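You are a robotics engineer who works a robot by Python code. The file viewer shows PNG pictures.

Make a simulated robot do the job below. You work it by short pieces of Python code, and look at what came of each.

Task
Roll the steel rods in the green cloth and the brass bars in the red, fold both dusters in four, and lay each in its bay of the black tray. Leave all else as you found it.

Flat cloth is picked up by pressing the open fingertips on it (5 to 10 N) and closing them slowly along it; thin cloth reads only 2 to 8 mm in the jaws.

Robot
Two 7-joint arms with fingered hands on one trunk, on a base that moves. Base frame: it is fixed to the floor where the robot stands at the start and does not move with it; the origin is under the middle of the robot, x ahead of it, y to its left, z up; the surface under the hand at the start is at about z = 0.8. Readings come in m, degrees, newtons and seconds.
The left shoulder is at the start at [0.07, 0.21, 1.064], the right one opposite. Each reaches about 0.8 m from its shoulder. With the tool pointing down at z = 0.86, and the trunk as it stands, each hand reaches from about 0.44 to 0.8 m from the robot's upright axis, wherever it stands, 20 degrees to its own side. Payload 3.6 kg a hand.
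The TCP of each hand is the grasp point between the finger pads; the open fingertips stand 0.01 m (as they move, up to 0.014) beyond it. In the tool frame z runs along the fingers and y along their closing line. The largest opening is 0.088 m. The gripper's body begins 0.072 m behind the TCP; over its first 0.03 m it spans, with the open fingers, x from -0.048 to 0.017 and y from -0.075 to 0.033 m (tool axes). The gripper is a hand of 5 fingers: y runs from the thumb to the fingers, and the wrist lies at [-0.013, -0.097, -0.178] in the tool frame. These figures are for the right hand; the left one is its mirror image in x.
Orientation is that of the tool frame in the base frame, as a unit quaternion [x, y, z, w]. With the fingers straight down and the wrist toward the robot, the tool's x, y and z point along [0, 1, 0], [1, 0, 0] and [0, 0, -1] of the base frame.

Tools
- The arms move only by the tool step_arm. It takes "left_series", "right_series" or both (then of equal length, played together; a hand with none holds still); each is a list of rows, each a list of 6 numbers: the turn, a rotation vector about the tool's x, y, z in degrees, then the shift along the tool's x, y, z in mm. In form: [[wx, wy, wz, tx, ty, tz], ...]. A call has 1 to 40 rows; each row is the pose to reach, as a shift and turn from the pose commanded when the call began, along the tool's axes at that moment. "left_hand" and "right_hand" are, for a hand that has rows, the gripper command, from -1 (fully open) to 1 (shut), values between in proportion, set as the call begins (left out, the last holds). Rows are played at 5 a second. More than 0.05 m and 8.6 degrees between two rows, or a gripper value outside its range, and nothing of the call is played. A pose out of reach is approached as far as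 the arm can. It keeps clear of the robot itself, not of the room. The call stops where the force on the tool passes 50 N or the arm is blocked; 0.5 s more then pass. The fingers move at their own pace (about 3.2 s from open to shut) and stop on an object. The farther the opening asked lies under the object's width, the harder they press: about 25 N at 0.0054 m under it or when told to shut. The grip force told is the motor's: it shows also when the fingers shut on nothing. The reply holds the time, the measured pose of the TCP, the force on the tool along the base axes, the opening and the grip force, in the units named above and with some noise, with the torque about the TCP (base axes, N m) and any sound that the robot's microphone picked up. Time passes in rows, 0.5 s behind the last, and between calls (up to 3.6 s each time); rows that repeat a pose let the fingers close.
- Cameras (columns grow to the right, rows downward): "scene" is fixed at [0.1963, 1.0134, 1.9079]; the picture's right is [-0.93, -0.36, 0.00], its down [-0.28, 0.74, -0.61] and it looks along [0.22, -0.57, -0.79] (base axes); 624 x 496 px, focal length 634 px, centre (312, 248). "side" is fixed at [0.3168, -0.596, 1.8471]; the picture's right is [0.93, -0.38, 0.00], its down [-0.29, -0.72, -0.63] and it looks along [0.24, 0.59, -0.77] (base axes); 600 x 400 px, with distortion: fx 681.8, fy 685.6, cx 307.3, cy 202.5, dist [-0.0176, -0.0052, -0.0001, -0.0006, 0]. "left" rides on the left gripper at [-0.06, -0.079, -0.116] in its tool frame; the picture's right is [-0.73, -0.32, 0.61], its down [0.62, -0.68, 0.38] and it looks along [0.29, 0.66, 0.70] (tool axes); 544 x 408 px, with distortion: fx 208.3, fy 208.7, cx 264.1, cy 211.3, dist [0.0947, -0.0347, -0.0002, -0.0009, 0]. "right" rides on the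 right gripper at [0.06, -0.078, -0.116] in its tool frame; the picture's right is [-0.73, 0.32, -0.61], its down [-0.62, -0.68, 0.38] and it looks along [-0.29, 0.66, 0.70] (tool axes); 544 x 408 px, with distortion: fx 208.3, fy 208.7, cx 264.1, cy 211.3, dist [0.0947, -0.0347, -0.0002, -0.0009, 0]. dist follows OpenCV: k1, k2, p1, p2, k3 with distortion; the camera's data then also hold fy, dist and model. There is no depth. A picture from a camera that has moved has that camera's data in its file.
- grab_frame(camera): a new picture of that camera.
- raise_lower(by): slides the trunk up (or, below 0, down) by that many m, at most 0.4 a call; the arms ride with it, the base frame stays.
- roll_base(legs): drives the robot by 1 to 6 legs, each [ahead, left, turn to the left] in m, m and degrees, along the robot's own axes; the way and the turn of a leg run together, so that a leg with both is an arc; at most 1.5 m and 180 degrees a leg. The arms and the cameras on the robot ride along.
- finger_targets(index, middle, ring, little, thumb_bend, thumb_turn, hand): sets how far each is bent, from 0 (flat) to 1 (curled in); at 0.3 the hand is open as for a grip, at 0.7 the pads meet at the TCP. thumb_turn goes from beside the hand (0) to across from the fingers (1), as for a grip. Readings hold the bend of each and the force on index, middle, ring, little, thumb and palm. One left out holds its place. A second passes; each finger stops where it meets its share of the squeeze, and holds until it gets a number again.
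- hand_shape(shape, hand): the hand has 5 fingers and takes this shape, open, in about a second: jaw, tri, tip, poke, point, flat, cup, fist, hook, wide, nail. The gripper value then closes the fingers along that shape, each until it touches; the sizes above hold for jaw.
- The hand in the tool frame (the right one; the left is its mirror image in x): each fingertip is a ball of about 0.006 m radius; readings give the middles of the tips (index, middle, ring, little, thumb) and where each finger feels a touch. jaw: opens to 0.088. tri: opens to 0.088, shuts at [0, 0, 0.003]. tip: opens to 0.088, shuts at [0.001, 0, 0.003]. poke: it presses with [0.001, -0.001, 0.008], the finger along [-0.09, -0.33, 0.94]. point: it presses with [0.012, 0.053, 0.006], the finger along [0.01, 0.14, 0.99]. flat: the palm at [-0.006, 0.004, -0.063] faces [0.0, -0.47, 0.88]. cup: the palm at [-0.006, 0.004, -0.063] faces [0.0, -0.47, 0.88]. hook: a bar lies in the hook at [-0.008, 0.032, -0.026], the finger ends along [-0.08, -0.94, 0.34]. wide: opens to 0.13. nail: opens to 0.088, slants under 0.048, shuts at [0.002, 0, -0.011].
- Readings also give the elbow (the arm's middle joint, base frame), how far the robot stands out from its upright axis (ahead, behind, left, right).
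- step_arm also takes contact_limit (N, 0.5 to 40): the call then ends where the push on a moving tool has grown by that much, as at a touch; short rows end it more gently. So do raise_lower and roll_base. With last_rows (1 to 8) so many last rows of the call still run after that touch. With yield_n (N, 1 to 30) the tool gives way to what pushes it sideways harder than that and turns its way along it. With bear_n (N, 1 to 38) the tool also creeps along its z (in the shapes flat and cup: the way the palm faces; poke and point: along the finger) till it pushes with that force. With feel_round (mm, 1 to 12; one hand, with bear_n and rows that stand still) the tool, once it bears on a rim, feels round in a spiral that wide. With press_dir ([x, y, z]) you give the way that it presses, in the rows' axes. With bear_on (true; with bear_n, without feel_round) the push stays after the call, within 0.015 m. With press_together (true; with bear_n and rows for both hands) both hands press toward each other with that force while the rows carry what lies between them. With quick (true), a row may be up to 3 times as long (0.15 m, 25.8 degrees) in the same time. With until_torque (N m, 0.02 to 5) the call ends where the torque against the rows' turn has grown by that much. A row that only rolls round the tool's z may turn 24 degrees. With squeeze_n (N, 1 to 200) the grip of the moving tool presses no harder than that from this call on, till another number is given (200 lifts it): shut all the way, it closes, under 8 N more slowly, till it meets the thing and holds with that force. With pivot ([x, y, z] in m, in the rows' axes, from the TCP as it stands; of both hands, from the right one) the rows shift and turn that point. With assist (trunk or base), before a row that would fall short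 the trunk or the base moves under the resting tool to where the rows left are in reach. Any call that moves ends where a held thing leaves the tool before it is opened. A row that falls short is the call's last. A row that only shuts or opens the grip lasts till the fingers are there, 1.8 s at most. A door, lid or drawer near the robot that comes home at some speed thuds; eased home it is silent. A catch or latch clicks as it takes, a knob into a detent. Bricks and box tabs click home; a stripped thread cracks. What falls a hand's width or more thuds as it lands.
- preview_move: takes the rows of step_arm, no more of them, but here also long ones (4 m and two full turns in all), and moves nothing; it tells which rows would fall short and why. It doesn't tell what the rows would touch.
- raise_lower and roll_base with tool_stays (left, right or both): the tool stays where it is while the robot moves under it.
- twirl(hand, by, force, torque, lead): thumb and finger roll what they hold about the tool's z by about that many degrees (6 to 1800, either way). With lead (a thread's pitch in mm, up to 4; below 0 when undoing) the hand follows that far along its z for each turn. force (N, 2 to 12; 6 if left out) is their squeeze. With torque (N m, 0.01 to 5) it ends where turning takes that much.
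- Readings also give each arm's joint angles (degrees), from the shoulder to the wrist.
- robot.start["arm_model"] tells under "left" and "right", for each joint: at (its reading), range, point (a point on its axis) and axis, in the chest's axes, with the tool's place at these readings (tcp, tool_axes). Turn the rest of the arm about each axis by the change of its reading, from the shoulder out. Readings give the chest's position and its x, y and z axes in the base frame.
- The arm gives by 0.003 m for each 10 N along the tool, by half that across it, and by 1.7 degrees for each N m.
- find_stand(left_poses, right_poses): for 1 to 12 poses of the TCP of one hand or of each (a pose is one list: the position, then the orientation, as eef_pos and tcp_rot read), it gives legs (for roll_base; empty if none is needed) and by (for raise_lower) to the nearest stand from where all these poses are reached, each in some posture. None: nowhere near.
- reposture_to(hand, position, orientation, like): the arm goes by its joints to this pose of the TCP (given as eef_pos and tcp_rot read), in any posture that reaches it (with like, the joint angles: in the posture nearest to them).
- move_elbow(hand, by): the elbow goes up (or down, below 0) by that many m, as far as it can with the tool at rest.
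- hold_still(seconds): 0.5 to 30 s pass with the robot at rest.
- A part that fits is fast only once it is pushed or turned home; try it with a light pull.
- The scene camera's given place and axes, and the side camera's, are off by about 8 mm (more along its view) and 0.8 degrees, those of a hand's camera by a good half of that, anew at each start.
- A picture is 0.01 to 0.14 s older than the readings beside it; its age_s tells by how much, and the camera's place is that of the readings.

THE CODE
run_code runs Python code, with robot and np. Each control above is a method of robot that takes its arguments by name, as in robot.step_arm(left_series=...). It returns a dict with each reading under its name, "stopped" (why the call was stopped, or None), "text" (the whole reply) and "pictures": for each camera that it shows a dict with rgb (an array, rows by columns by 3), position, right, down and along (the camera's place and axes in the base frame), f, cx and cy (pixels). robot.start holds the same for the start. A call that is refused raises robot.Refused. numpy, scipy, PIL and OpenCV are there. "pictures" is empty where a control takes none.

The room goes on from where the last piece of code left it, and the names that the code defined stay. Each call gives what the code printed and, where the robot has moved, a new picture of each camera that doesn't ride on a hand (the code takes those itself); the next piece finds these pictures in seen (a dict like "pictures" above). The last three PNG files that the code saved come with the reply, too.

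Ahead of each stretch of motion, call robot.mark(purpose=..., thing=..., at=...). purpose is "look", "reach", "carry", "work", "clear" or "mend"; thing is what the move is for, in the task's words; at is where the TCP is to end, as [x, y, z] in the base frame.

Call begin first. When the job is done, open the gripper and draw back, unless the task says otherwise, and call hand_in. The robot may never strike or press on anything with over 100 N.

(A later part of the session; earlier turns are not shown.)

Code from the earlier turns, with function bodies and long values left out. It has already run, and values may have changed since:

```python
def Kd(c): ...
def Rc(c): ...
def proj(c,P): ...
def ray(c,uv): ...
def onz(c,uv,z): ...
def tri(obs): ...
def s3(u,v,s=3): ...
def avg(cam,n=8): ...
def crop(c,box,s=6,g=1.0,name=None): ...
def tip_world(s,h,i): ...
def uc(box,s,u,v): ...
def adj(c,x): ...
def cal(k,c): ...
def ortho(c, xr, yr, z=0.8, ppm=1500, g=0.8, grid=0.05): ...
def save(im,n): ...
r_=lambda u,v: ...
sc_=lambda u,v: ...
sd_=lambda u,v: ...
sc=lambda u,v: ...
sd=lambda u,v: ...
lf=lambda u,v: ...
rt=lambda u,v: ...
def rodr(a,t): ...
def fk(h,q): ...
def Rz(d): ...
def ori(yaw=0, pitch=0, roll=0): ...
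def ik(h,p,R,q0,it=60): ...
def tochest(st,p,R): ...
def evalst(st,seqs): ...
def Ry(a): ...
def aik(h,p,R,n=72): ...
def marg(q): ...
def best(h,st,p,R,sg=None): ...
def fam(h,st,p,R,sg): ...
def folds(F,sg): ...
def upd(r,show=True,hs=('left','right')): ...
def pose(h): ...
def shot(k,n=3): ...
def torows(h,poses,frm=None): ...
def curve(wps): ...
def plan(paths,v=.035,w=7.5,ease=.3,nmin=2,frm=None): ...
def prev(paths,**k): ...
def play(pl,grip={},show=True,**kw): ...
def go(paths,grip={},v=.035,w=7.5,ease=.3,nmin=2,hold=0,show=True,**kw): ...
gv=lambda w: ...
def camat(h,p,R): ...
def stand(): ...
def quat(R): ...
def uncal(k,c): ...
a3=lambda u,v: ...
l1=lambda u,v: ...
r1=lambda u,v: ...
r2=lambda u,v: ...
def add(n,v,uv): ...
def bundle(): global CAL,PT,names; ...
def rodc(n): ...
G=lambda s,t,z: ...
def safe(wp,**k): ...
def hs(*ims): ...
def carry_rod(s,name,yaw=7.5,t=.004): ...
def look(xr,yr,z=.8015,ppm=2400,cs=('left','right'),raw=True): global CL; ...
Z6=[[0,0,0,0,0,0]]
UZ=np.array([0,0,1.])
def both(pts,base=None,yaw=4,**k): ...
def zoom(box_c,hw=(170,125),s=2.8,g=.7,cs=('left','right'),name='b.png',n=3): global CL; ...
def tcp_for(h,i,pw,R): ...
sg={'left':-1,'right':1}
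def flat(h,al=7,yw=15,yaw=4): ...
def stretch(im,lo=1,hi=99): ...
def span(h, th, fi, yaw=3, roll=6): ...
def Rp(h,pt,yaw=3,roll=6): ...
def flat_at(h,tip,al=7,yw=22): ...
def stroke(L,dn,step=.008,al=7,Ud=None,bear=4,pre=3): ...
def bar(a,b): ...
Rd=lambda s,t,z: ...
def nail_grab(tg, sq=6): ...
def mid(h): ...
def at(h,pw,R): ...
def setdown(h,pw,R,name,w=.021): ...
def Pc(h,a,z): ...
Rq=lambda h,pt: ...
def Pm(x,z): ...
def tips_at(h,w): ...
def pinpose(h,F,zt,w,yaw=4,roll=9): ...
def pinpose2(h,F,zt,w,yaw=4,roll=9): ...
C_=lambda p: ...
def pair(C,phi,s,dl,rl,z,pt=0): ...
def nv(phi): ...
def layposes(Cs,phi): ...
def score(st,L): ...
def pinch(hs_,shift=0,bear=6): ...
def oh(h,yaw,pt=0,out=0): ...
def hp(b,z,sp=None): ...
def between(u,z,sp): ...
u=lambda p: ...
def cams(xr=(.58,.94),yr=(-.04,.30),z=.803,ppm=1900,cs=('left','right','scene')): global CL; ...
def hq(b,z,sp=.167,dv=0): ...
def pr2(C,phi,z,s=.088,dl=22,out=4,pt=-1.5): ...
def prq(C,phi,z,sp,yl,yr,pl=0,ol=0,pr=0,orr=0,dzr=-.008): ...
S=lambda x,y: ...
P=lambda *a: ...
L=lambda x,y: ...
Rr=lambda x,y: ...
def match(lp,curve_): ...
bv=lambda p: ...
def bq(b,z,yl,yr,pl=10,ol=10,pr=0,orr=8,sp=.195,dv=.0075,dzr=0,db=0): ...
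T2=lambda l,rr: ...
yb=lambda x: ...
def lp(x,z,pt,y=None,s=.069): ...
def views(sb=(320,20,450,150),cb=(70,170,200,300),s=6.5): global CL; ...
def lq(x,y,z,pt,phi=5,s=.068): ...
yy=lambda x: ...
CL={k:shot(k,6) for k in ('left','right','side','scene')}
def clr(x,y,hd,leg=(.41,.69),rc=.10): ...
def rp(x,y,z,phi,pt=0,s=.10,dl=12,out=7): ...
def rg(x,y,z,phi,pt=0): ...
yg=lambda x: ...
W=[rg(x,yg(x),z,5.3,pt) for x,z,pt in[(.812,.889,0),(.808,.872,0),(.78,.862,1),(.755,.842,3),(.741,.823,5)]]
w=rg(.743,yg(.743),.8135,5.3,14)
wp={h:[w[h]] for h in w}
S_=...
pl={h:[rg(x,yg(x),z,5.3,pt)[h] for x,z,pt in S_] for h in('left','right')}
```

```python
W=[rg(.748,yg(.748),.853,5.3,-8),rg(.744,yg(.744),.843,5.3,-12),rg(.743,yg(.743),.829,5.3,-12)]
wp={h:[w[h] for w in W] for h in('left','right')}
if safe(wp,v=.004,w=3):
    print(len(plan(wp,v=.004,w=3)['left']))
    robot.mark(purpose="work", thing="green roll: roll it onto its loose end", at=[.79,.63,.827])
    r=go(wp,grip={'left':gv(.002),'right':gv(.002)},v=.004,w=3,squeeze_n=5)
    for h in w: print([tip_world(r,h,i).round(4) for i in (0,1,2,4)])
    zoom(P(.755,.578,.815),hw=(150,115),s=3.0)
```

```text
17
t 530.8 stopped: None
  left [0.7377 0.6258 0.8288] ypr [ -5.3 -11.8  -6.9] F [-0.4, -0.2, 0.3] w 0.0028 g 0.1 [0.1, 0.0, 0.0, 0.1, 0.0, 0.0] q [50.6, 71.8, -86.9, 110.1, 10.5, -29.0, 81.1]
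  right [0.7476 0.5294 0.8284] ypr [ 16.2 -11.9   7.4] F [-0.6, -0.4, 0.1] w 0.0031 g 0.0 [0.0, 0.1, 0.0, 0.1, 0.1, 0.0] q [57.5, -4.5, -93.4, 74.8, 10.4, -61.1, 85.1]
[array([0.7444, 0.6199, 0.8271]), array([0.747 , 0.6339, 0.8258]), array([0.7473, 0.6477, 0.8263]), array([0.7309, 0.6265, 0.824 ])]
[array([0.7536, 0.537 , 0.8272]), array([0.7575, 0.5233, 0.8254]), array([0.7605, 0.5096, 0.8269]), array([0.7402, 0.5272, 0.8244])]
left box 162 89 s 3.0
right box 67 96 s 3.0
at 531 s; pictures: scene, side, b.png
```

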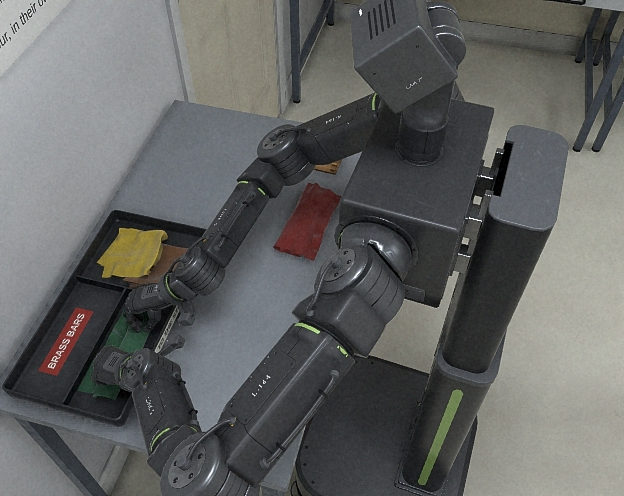

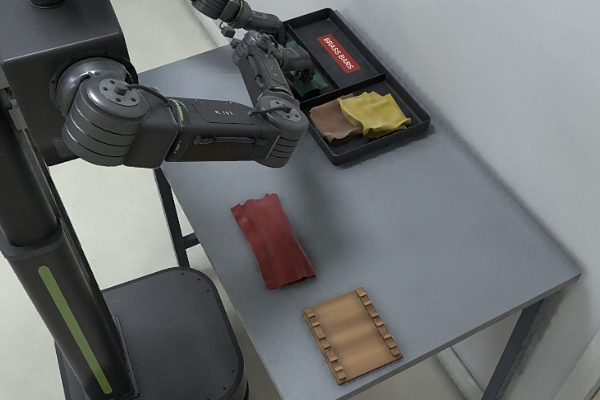

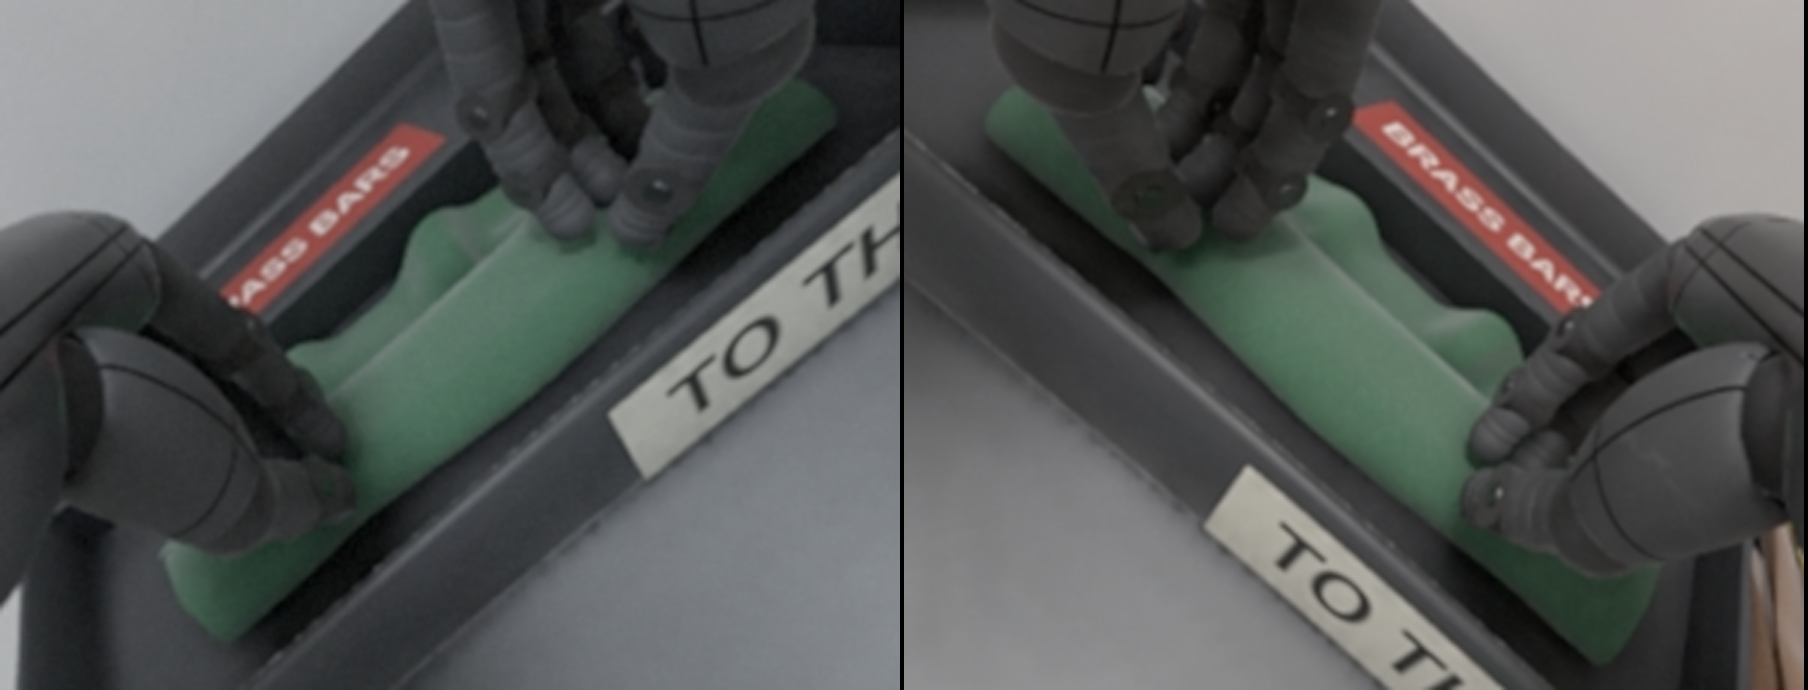

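```python
r=stroke(.05,{'left':.003,'right':.003},step=.007,al=0,Ud=nv(5.3)[0],bear=3,pre=3)
zoom(P(.78,.578,.815),hw=(150,115),s=3.0)
save(hs(*[ortho(CL[k],(.68,.86),(.43,.75),z=.812,ppm=2800,grid=.02) for k in ('left','right')]),'a.png')
```

```text
t 533.9 stopped: None
  left [0.7866 0.6303 0.8295] ypr [ -5.3 -11.7  -7. ] F [-0.7, -0.3, 2.8] w 0.0014 g 0.1 [0.1, 0.0, 0.0, 0.0, 0.0, 0.0] q [56.8, 65.8, -89.1, 99.7, 21.0, -25.7, 72.5]
  right [0.7964 0.5329 0.8298] ypr [ 16.2 -11.9   7.4] F [-1.8, -0.3, 1.3] w 0.0006 g 0.1 [0.0, 0.0, 0.1, 0.0, 0.0, 0.0] q [59.3, -8.4, -90.7, 61.3, 14.5, -52.4, 79.1]
[[0.793, 0.624, 0.828], [0.796, 0.638, 0.826], [0.796, 0.652, 0.828], [0.798, 0.667, 0.837], [0.781, 0.63, 0.825]]
[[0.802, 0.54, 0.829], [0.806, 0.526, 0.827], [0.809, 0.513, 0.828], [0.813, 0.5, 0.837], [0.791, 0.532, 0.826]]
left box 182 102 s 3.0
right box 49 113 s 3.0
at 534 s; pictures: scene, side, b.png, a.png
```

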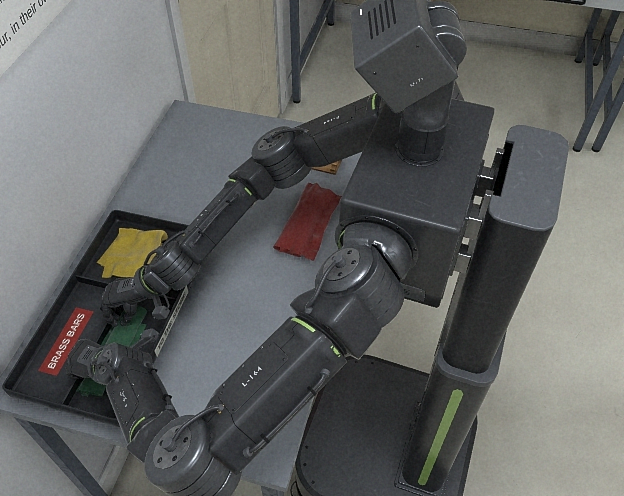

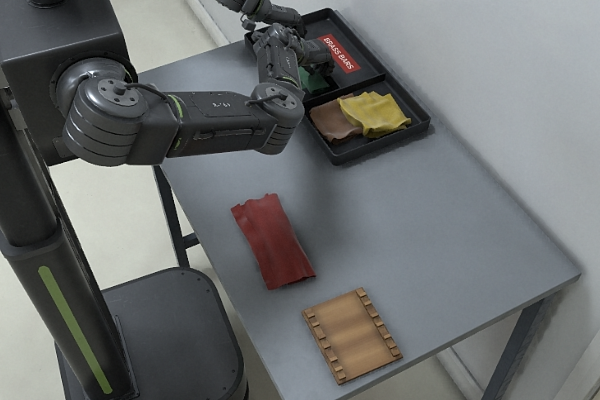

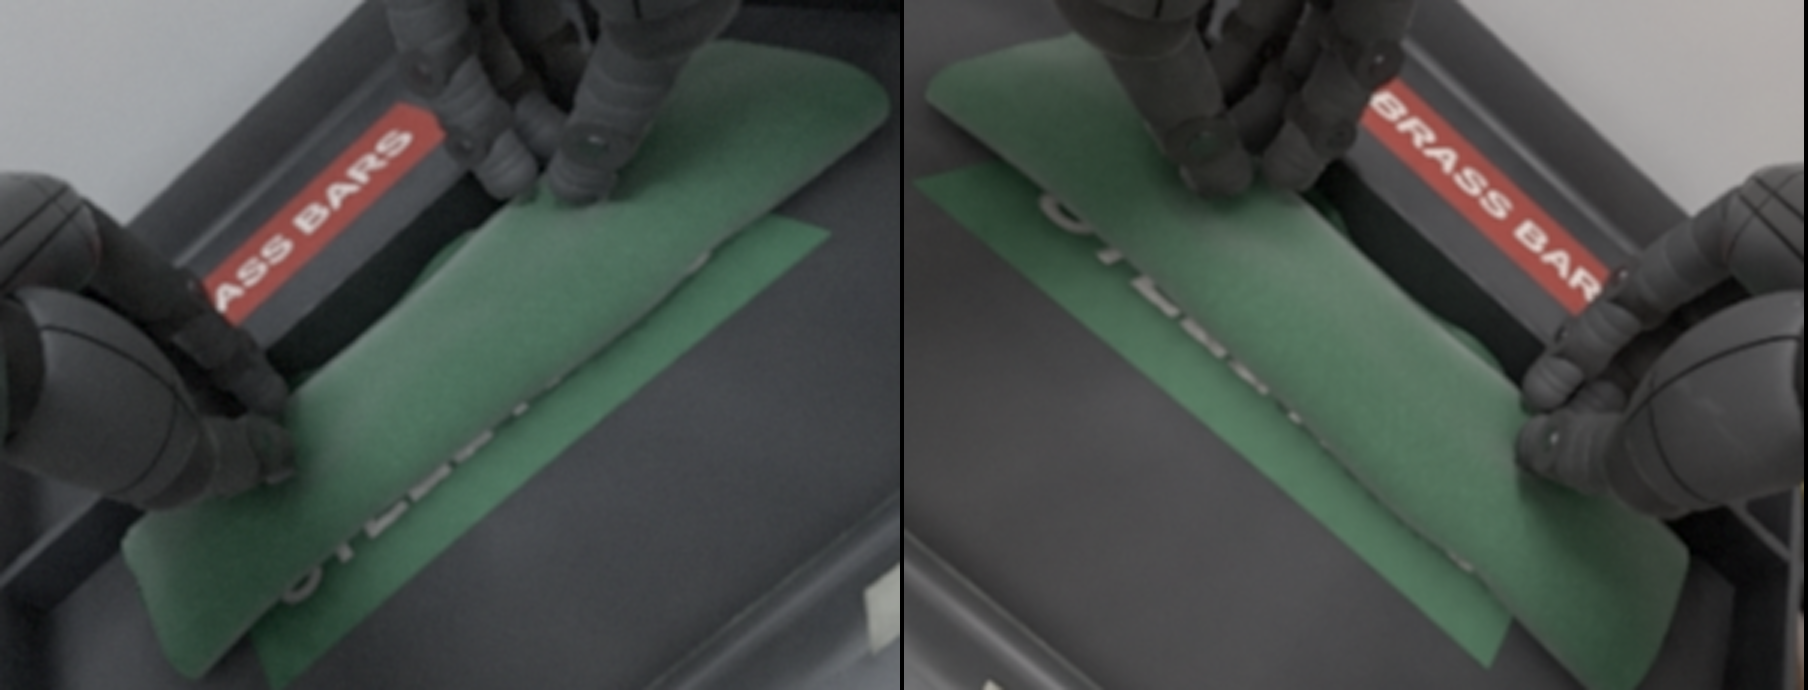

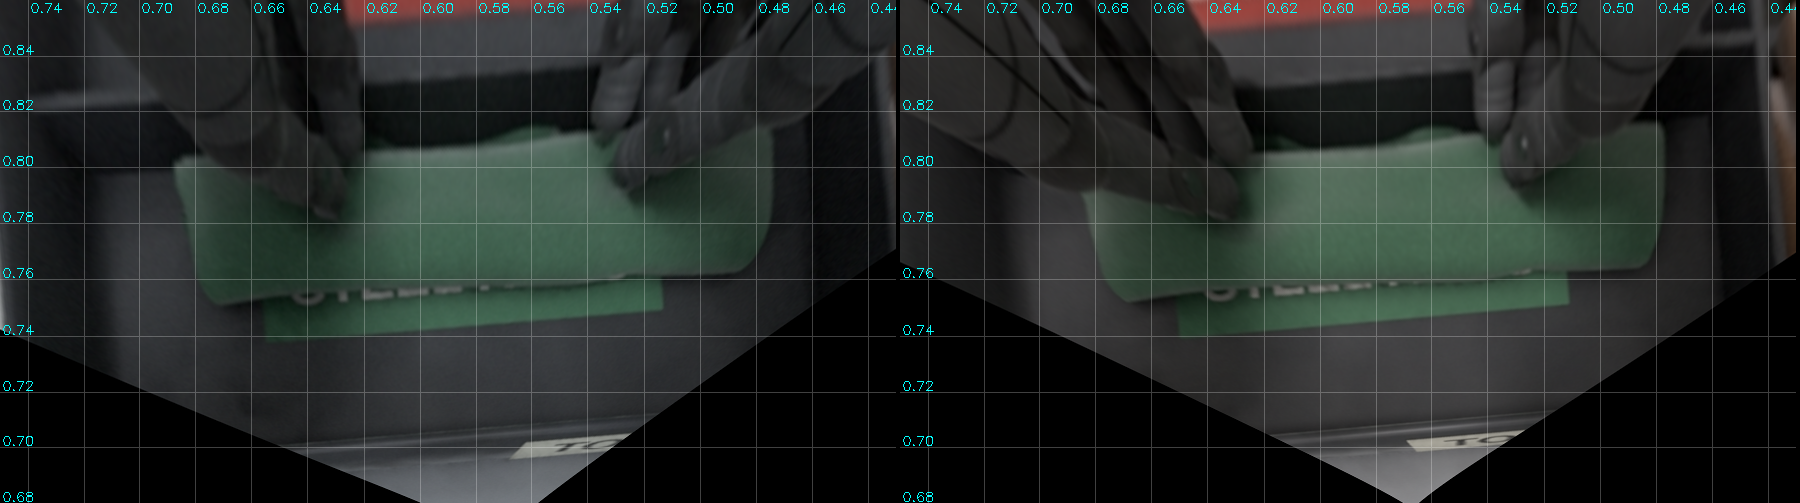

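```python
def rr_(x,y,z,phi,pt=0,s=.096): return rp(x,y,z,phi,pt,s=s,dl=12,out=7)
W=[rg(.79,yg(.79),.855,5.3,-11),rr_(.775,.51,.905,4,-6),rr_(.745,.315,.895,.3,0)]
wp={h:[w[h] for w in W] for h in('left','right')}
if safe(wp,v=.028,w=5):
    robot.mark(purpose="reach", thing="red roll of brass bars", at=[.55,.184,.811])
    pl=plan(wp,v=.028,w=5)
    r=play({h:pl[h][:3] for h in pl},show=False) if False else None
    r=go({h:wp[h][:1] for h in wp},v=.012,w=5,ease=0,show=False) if False else None
    r=play(pl,grip={'left':gv(.066),'right':gv(.066)})
    print([p[0].round(3) for p in pl['left'][:5]])
    r=upd(robot.roll_base(legs=[[-.195,-.177,0]]))
    print(stand())
    cams((.46,.62),(.0,.28),z=.812,ppm=3200,cs=('left','right'))
```

```text
t 539.5 stopped: None
  left [0.7458 0.3639 0.8936] ypr [-11.7  -0.1  -7. ] F [-0.6, 0.3, 0.0] w 0.0652 g 0.0 [0.1, 0.0, 0.1, 0.1, 0.1, 0.1] q [69.7, 34.2, -91.0, 110.8, 35.5, -65.7, 77.3]
  right [0.7445 0.2684 0.8949] ypr [12.3 -0.4  6.8] F [-0.4, -0.1, 0.2] w 0.0661 g 0.0 [0.0, 0.0, 0.0, 0.0, 0.0, 0.1] q [63.3, 40.9, -83.5, 114.1, 35.1, -65.6, 70.2]
[array([0.786, 0.63 , 0.836]), array([0.786, 0.63 , 0.847]), array([0.785, 0.629, 0.86 ]), array([0.783, 0.62 , 0.875]), array([0.779, 0.6  , 0.89 ])]
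t 541.8 stopped: None
  left [0.5477 0.1807 0.8945] ypr [-12.   -0.2  -6.9] F [-0.3, -0.2, 0.5] w 0.0652 g 0.1 [0.1, 0.1, 0.1, 0.1, 0.1, 0.0] q [69.7, 34.2, -91.0, 110.8, 35.5, -65.8, 77.3]
  right [0.5458 0.0853 0.8953] ypr [12.  -0.5  6.9] F [-0.6, 0.3, 0.6] w 0.0661 g 0.1 [0.0, 0.0, 0.1, 0.0, 0.1, 0.0] q [63.2, 40.9, -83.5, 114.1, 35.0, -65.7, 70.3]
(0.0458, 0.152, -0.0, 0.13859999999999983)
at 542 s; pictures: scene, side, a.png, b.png
```

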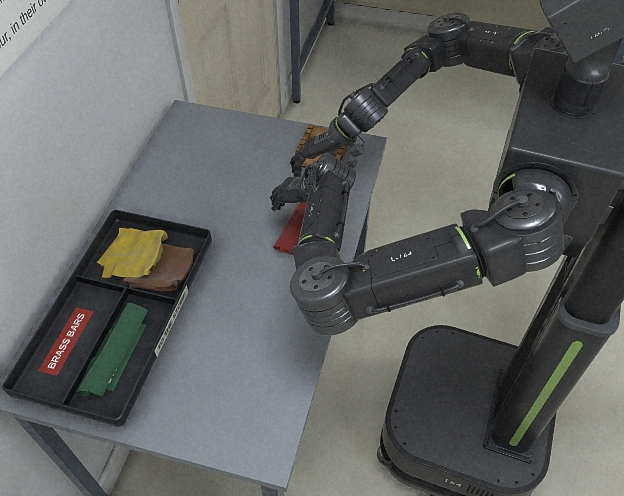

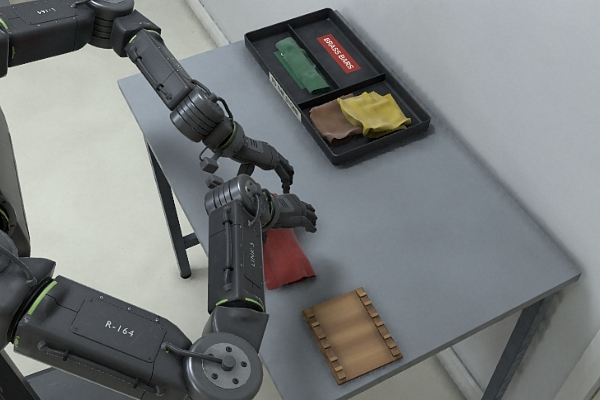

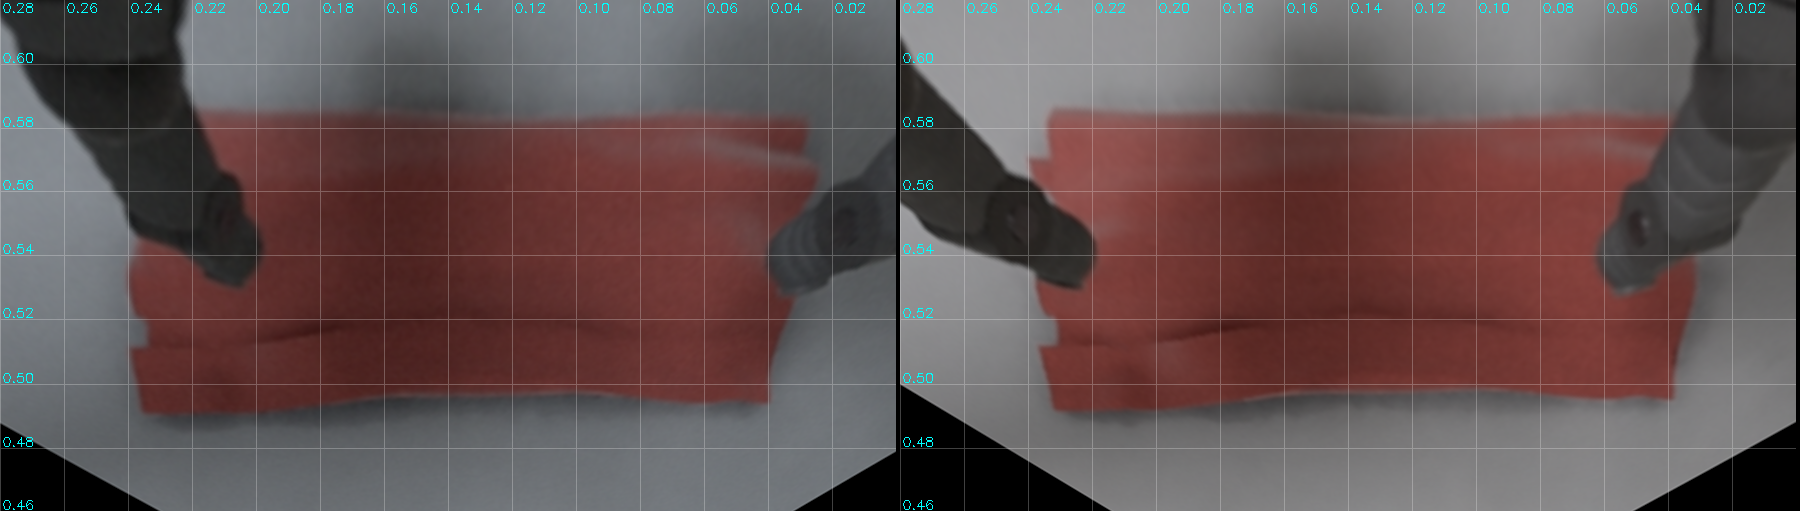

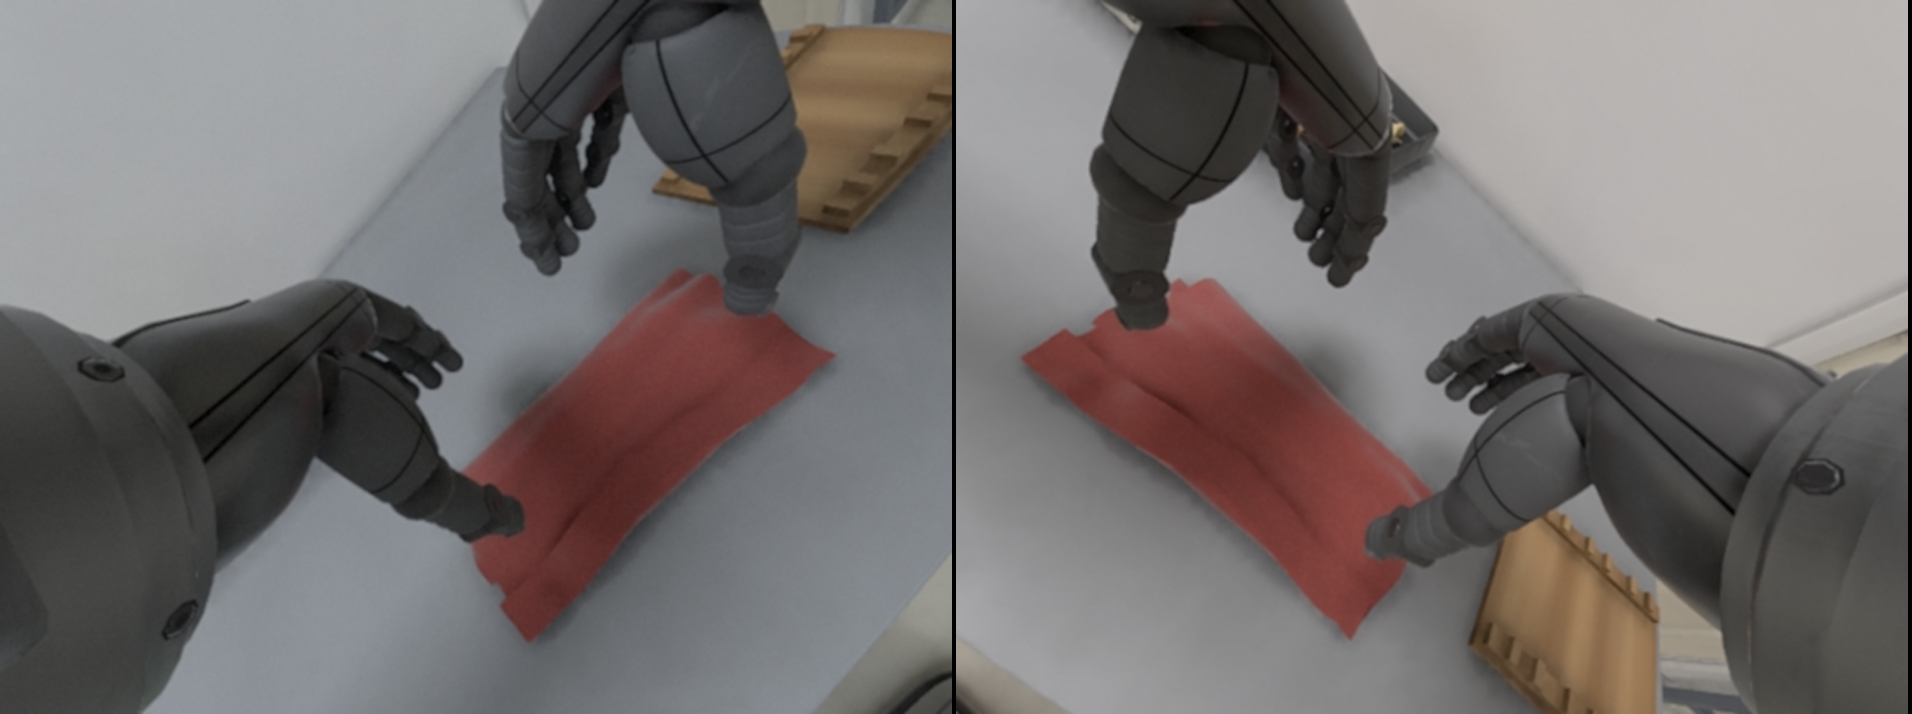

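```python
w=rr_(.5505,.136,.8112,0,0,s=.092)
wp={h:[w[h]] for h in w}
if safe(wp,v=.014,w=5):
    r=go(wp,v=.014,w=5)
    for h in w: print([tip_world(r,h,i).round(4) for i in (0,1,2,4)])
    zoom(P(.55,.136,.81),hw=(150,115),s=3.0)
    CL={k:shot(k,6) for k in ('side','scene')}
    save(hs(crop(CL['side'],(235,0,445,175),4.4,.75),crop(CL['scene'],(0,200,220,430),3.4,.75)),'a.png')
```

```text
t 544.0 stopped: None
  left [0.5508 0.1826 0.8111] ypr [-12.   -0.2  -6.9] F [-0.1, 0.3, 0.8] w 0.0655 g 0.1 [0.0, 0.0, 0.0, 0.1, 0.1, 0.0] q [61.6, 31.4, -94.5, 101.1, 26.0, -57.2, 79.1]
  right [0.5515 0.0909 0.8112] ypr [12.  -0.2  6.9] F [-0.5, -0.5, 1.5] w 0.0669 g 0.1 [0.0, 0.4, 0.0, 0.0, 0.1, 0.1] q [54.8, 36.7, -85.8, 103.2, 26.0, -57.0, 70.8]
[array([0.5892, 0.1683, 0.809 ]), array([0.5907, 0.1828, 0.8068]), array([0.594 , 0.197 , 0.8087]), array([0.512 , 0.1904, 0.8082])]
[array([0.5896, 0.1043, 0.8087]), array([0.5918, 0.09  , 0.8072]), array([0.5939, 0.0763, 0.8075]), array([0.5124, 0.0826, 0.8077])]
left box 160 87 s 3.0
right box 69 94 s 3.0
at 544 s; pictures: scene, side, b.png, a.png
```

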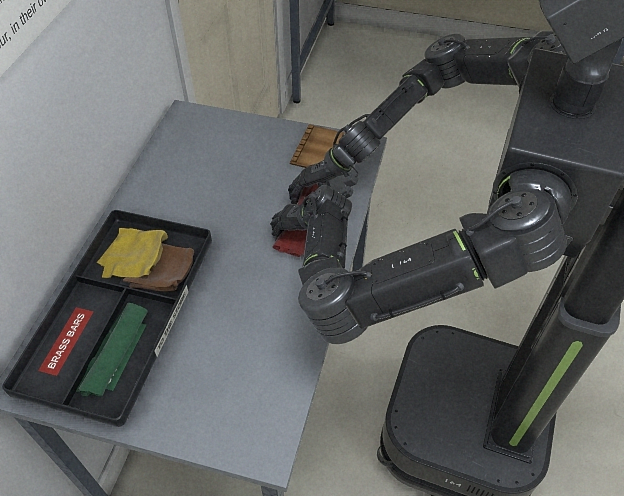

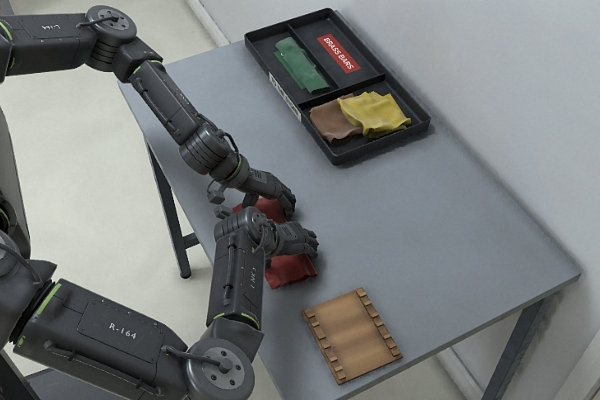

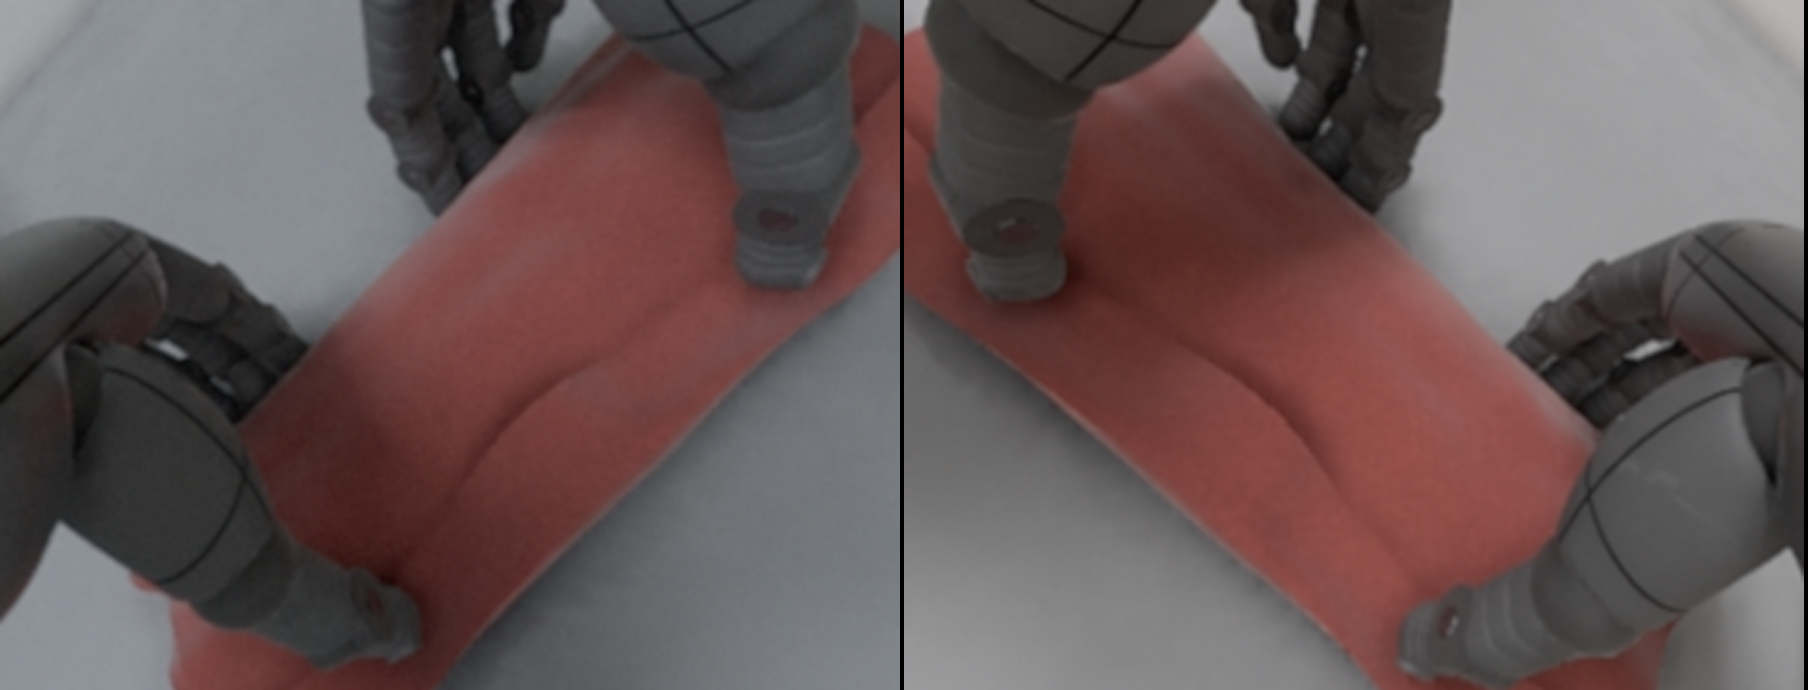

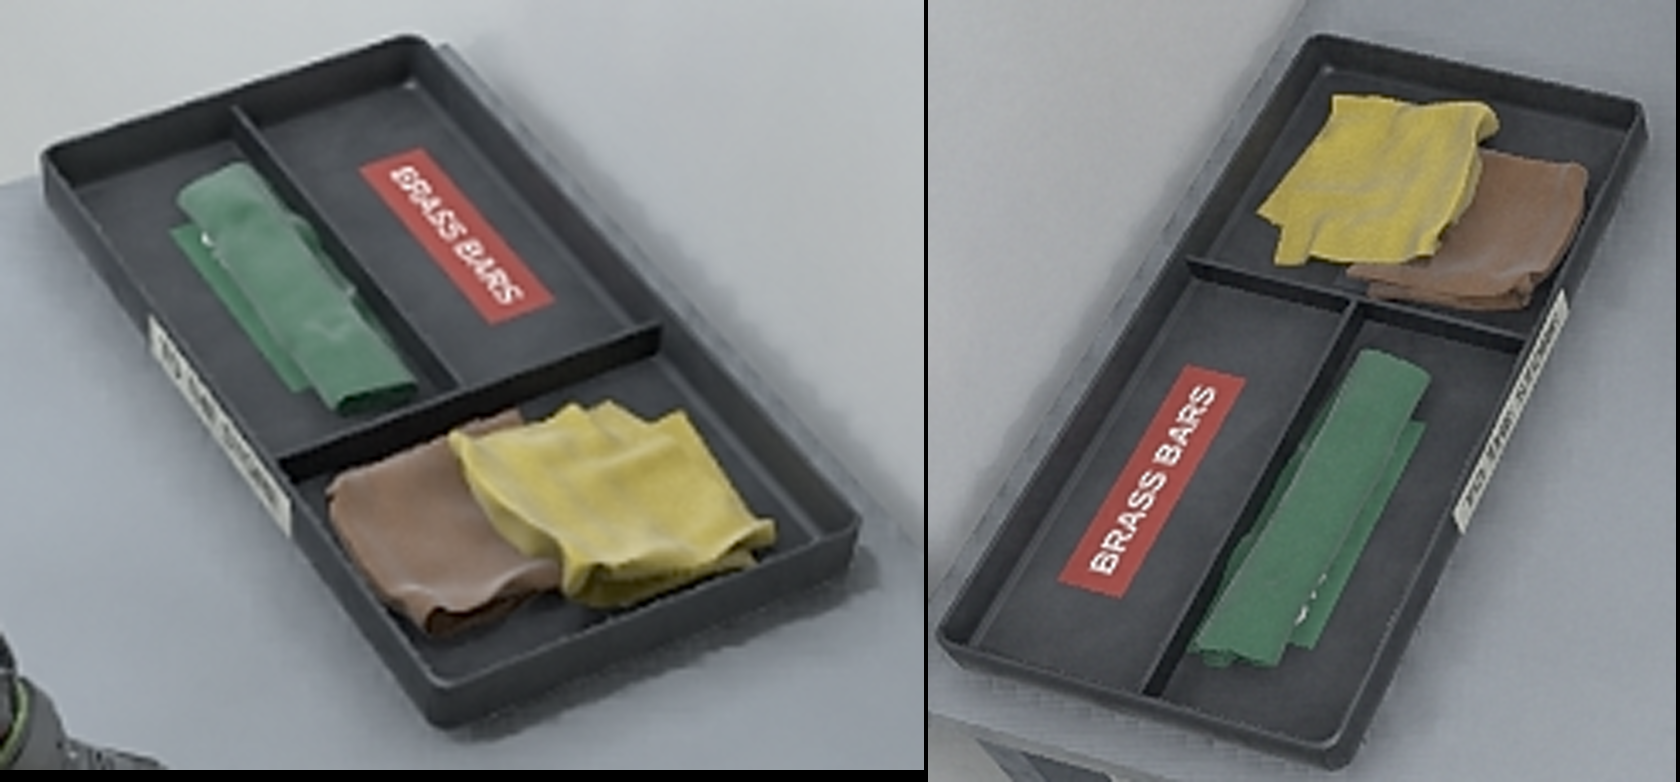

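```python
pl={h:[(pose(h)[0]+P(-d,0,-.0008),pose(h)[1]) for d in(.001,.003,.005,.007,.008,.008,.008,.008,.008,.008,.008,.008)] for h in('left','right')}
r=play(pl,grip={'left':1,'right':1},squeeze_n=15)
for h in w: print([tip_world(r,h,i).round(4) for i in (0,1,2,4)])
zoom(P(.545,.136,.81),hw=(150,115),s=3.0)
```

```text
t 547.1 stopped: None
  left [0.5435 0.1816 0.8118] ypr [-12.2  -0.3  -7. ] F [1.8, -3.6, 4.5] w 0.0395 g 0.0 [0.2, 5.6, 0.2, 0.1, 0.3, 0.0] q [61.0, 31.8, -94.5, 102.6, 24.9, -58.0, 79.8]
  right [0.5436 0.0912 0.8119] ypr [12.1 -0.3  6.9] F [2.3, 3.5, 4.4] w 0.037 g 0.1 [0.3, 2.0, 0.4, 0.0, 0.2, 0.0] q [55.0, 37.3, -86.9, 104.8, 25.0, -57.3, 72.4]
[array([0.5574, 0.1723, 0.8101]), array([0.5568, 0.1872, 0.8069]), array([0.5572, 0.2022, 0.8072]), array([0.5029, 0.1875, 0.8095])]
[array([0.5571, 0.1006, 0.8075]), array([0.5573, 0.0852, 0.8066]), array([0.5577, 0.0702, 0.8079]), array([0.5033, 0.0843, 0.81  ])]
left box 157 87 s 3.0
right box 71 93 s 3.0
at 547 s; pictures: scene, side, b.png
```

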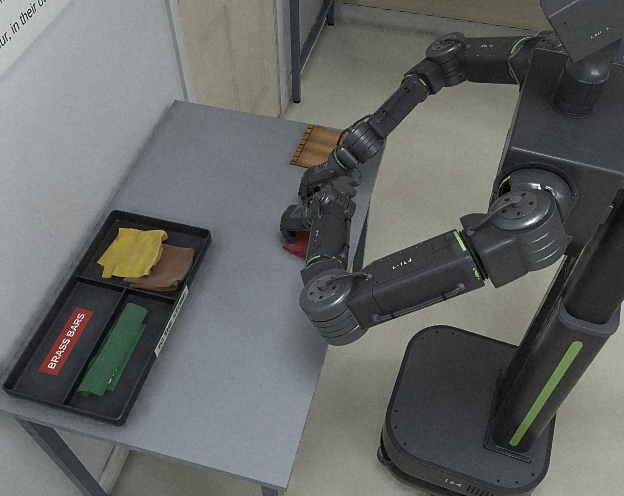

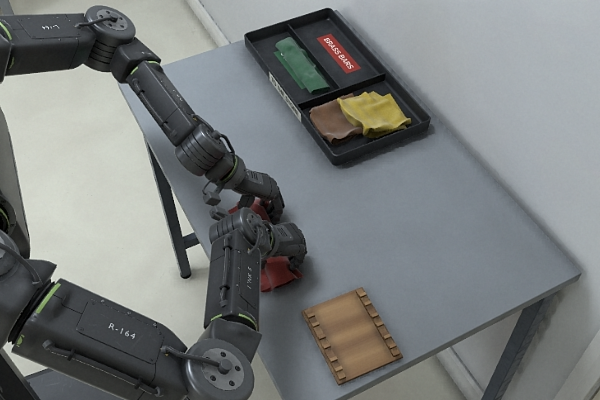

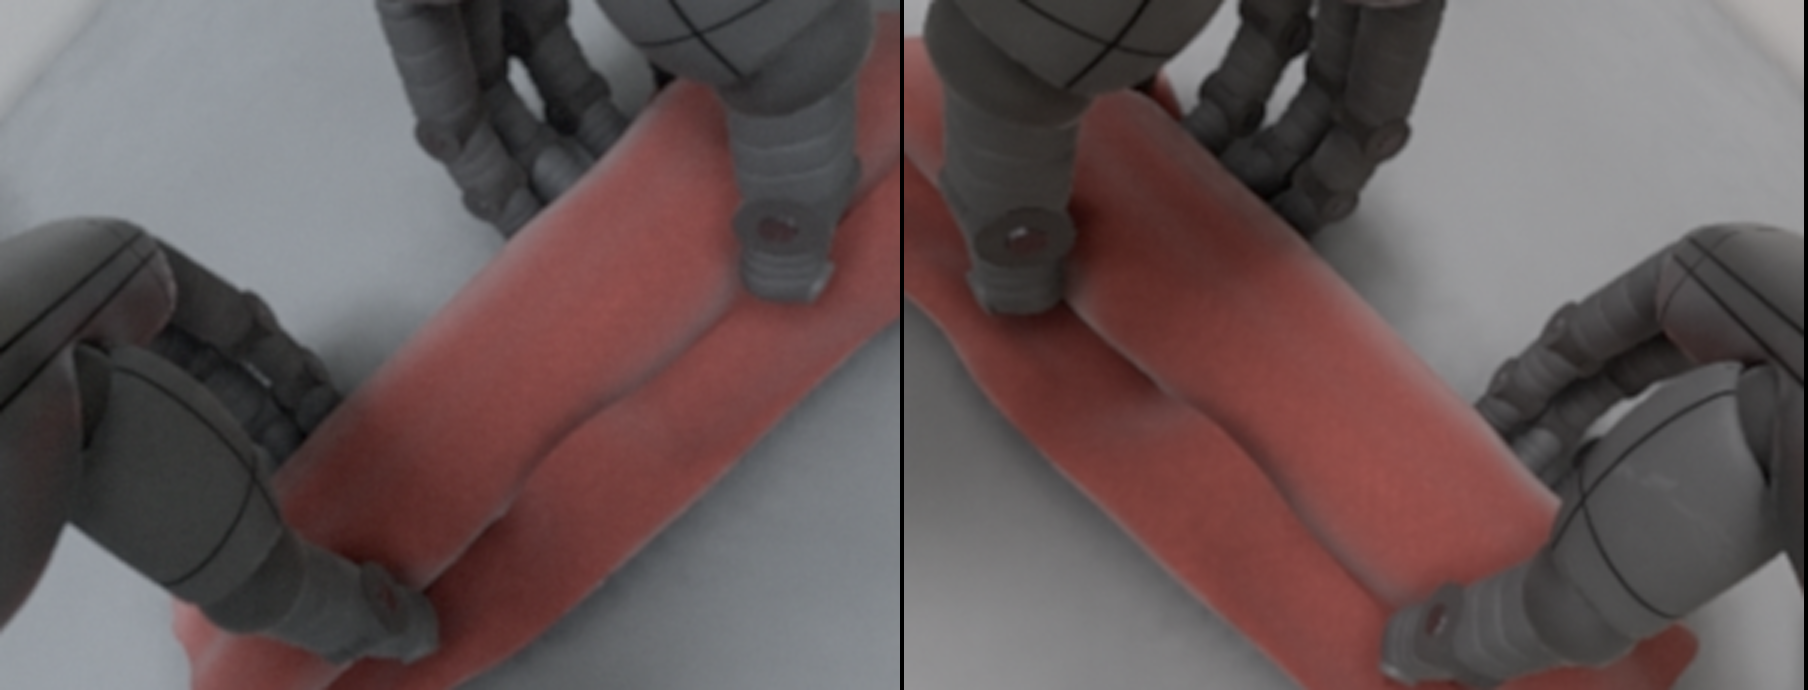

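```python
r=upd(robot.step_arm(left_series=Z6*6,right_series=Z6*6,left_hand=1,right_hand=1,squeeze_n=15))
for h in w: print([tip_world(r,h,i).round(4) for i in (0,1,2,4)],r[h+'_bend'])
zoom(P(.535,.136,.81),hw=(150,115),s=3.0)
```

```text
t 549.5 stopped: None
  left [0.5428 0.1818 0.8113] ypr [-12.2   0.1  -7. ] F [0.1, -2.1, 3.1] w 0.04 g 15.2 [0.5, 1.5, 0.2, 0.0, 0.9, 0.0] q [61.0, 31.8, -94.6, 102.5, 25.3, -58.0, 79.7]
  right [0.543  0.0907 0.8114] ypr [12.  -0.2  6.9] F [0.5, 2.7, 2.7] w 0.0386 g 14.6 [0.6, 0.2, 0.6, 0.0, 0.9, 0.0] q [55.0, 37.3, -87.0, 104.7, 25.2, -57.3, 72.4]
[array([0.5556, 0.173 , 0.8093]), array([0.5565, 0.1885, 0.8057]), array([0.5566, 0.2021, 0.8075]), array([0.5028, 0.1876, 0.8093])] [0.62, 0.65, 0.67, 0.69, 0.45, 0.98]
[array([0.5547, 0.0985, 0.8078]), array([0.5543, 0.0839, 0.8068]), array([0.5533, 0.0695, 0.8081]), array([0.5008, 0.0852, 0.8098])] [0.62, 0.66, 0.69, 0.71, 0.44, 0.98]
left box 165 93 s 3.0
right box 63 99 s 3.0
at 550 s; pictures: scene, side, b.png
```

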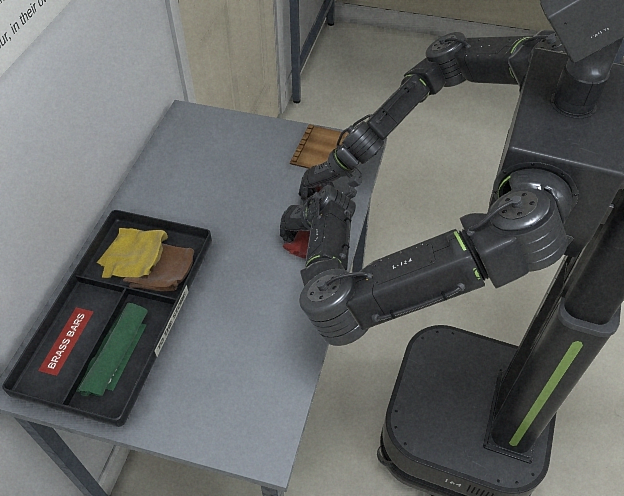

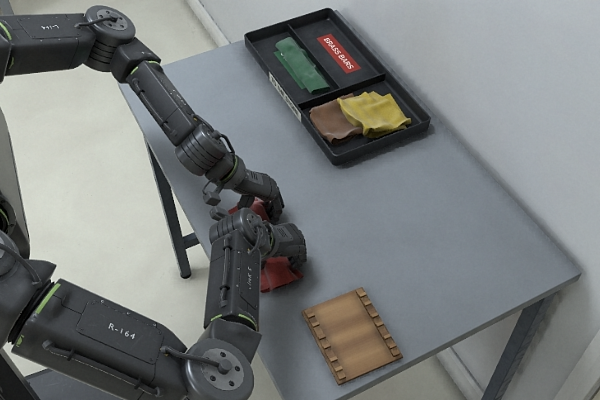

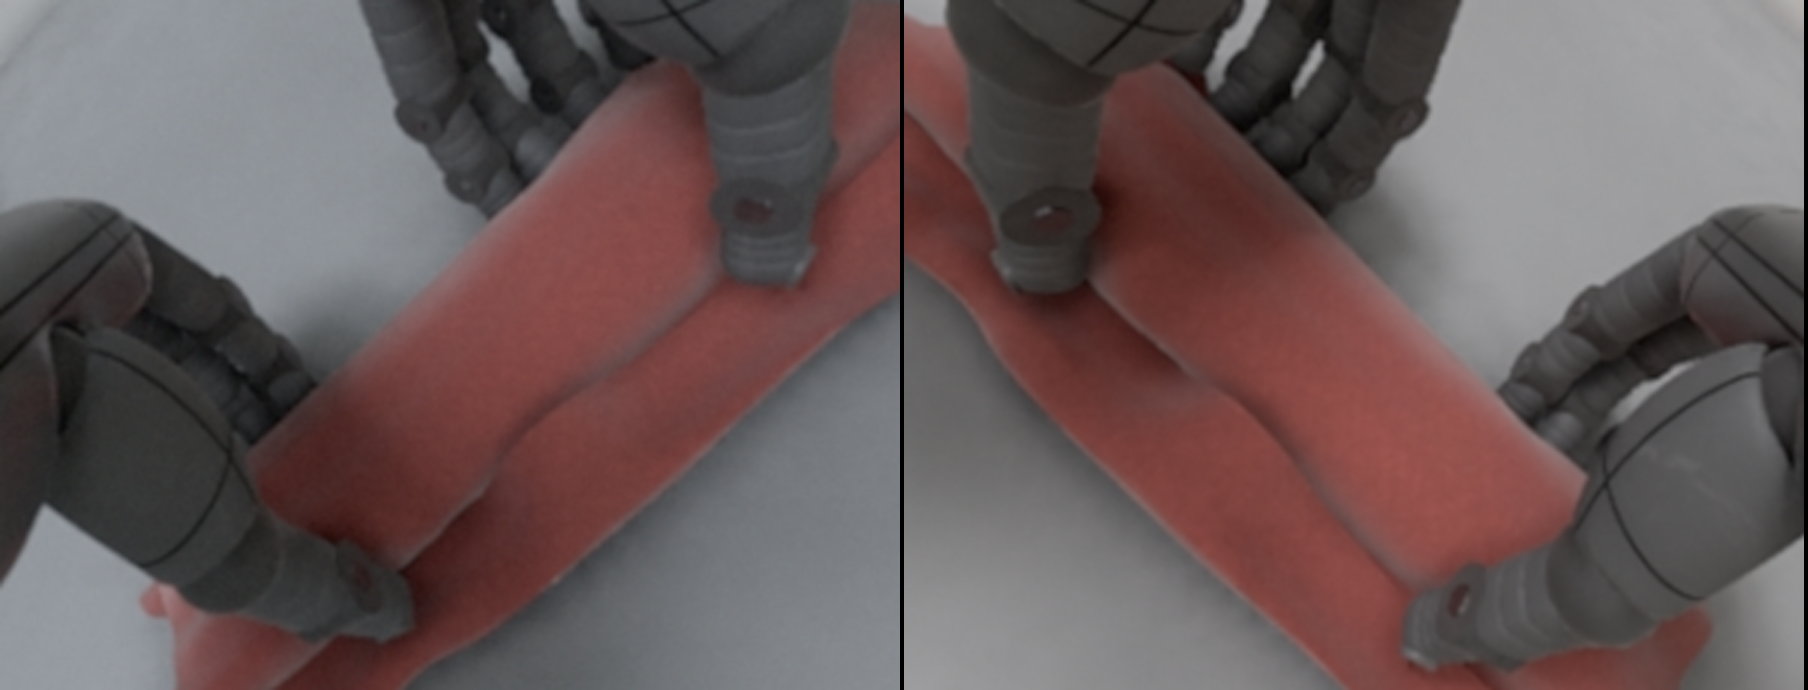

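```python
robot.mark(purpose="carry", thing="red roll to the BRASS BARS bay", at=[.88,.64,.817])
pl={h:[(pose(h)[0]+UZ*d+P(0,sg[h]*.0006,0),pose(h)[1]) for d in(.002,.005,.009,.014,.02,.025,.027,.027,.027)] for h in('left','right')}
r=play(pl)
print(r['left_mean force'],r['right_mean force'])
for h in w: print([tip_world(r,h,i).round(4) for i in (0,1,2,4)])
views((220,180,350,310),(240,150,370,280))
```

```text
t 551.7 stopped: None
  left [0.5428 0.1819 0.837 ] ypr [-12.   -0.2  -6.9] F [-0.3, -0.4, -0.2] w 0.0014 g 6.8 [0.0, 0.0, 0.0, 0.0, 0.1, 0.0] q [63.0, 32.9, -93.1, 106.0, 27.8, -61.1, 78.9]
  right [0.5429 0.091  0.8373] ypr [12.  -0.2  6.9] F [-0.7, 1.2, -0.3] w 0.0025 g 15.0 [0.0, 0.0, 0.0, 0.0, 0.1, 0.0] q [56.9, 38.4, -85.5, 108.3, 27.8, -60.5, 71.6]
[-0.21, -0.24, -0.5] [-0.95, 0.76, -0.53]
[array([0.5385, 0.1784, 0.8371]), array([0.5408, 0.1917, 0.8342]), array([0.5525, 0.2033, 0.8345]), array([0.5261, 0.1843, 0.8346])]
[array([0.5386, 0.0954, 0.8367]), array([0.5389, 0.0815, 0.8354]), array([0.5507, 0.0689, 0.8357]), array([0.5294, 0.0898, 0.8363])]
at 552 s; pictures: scene, side, b.png, a.png
```

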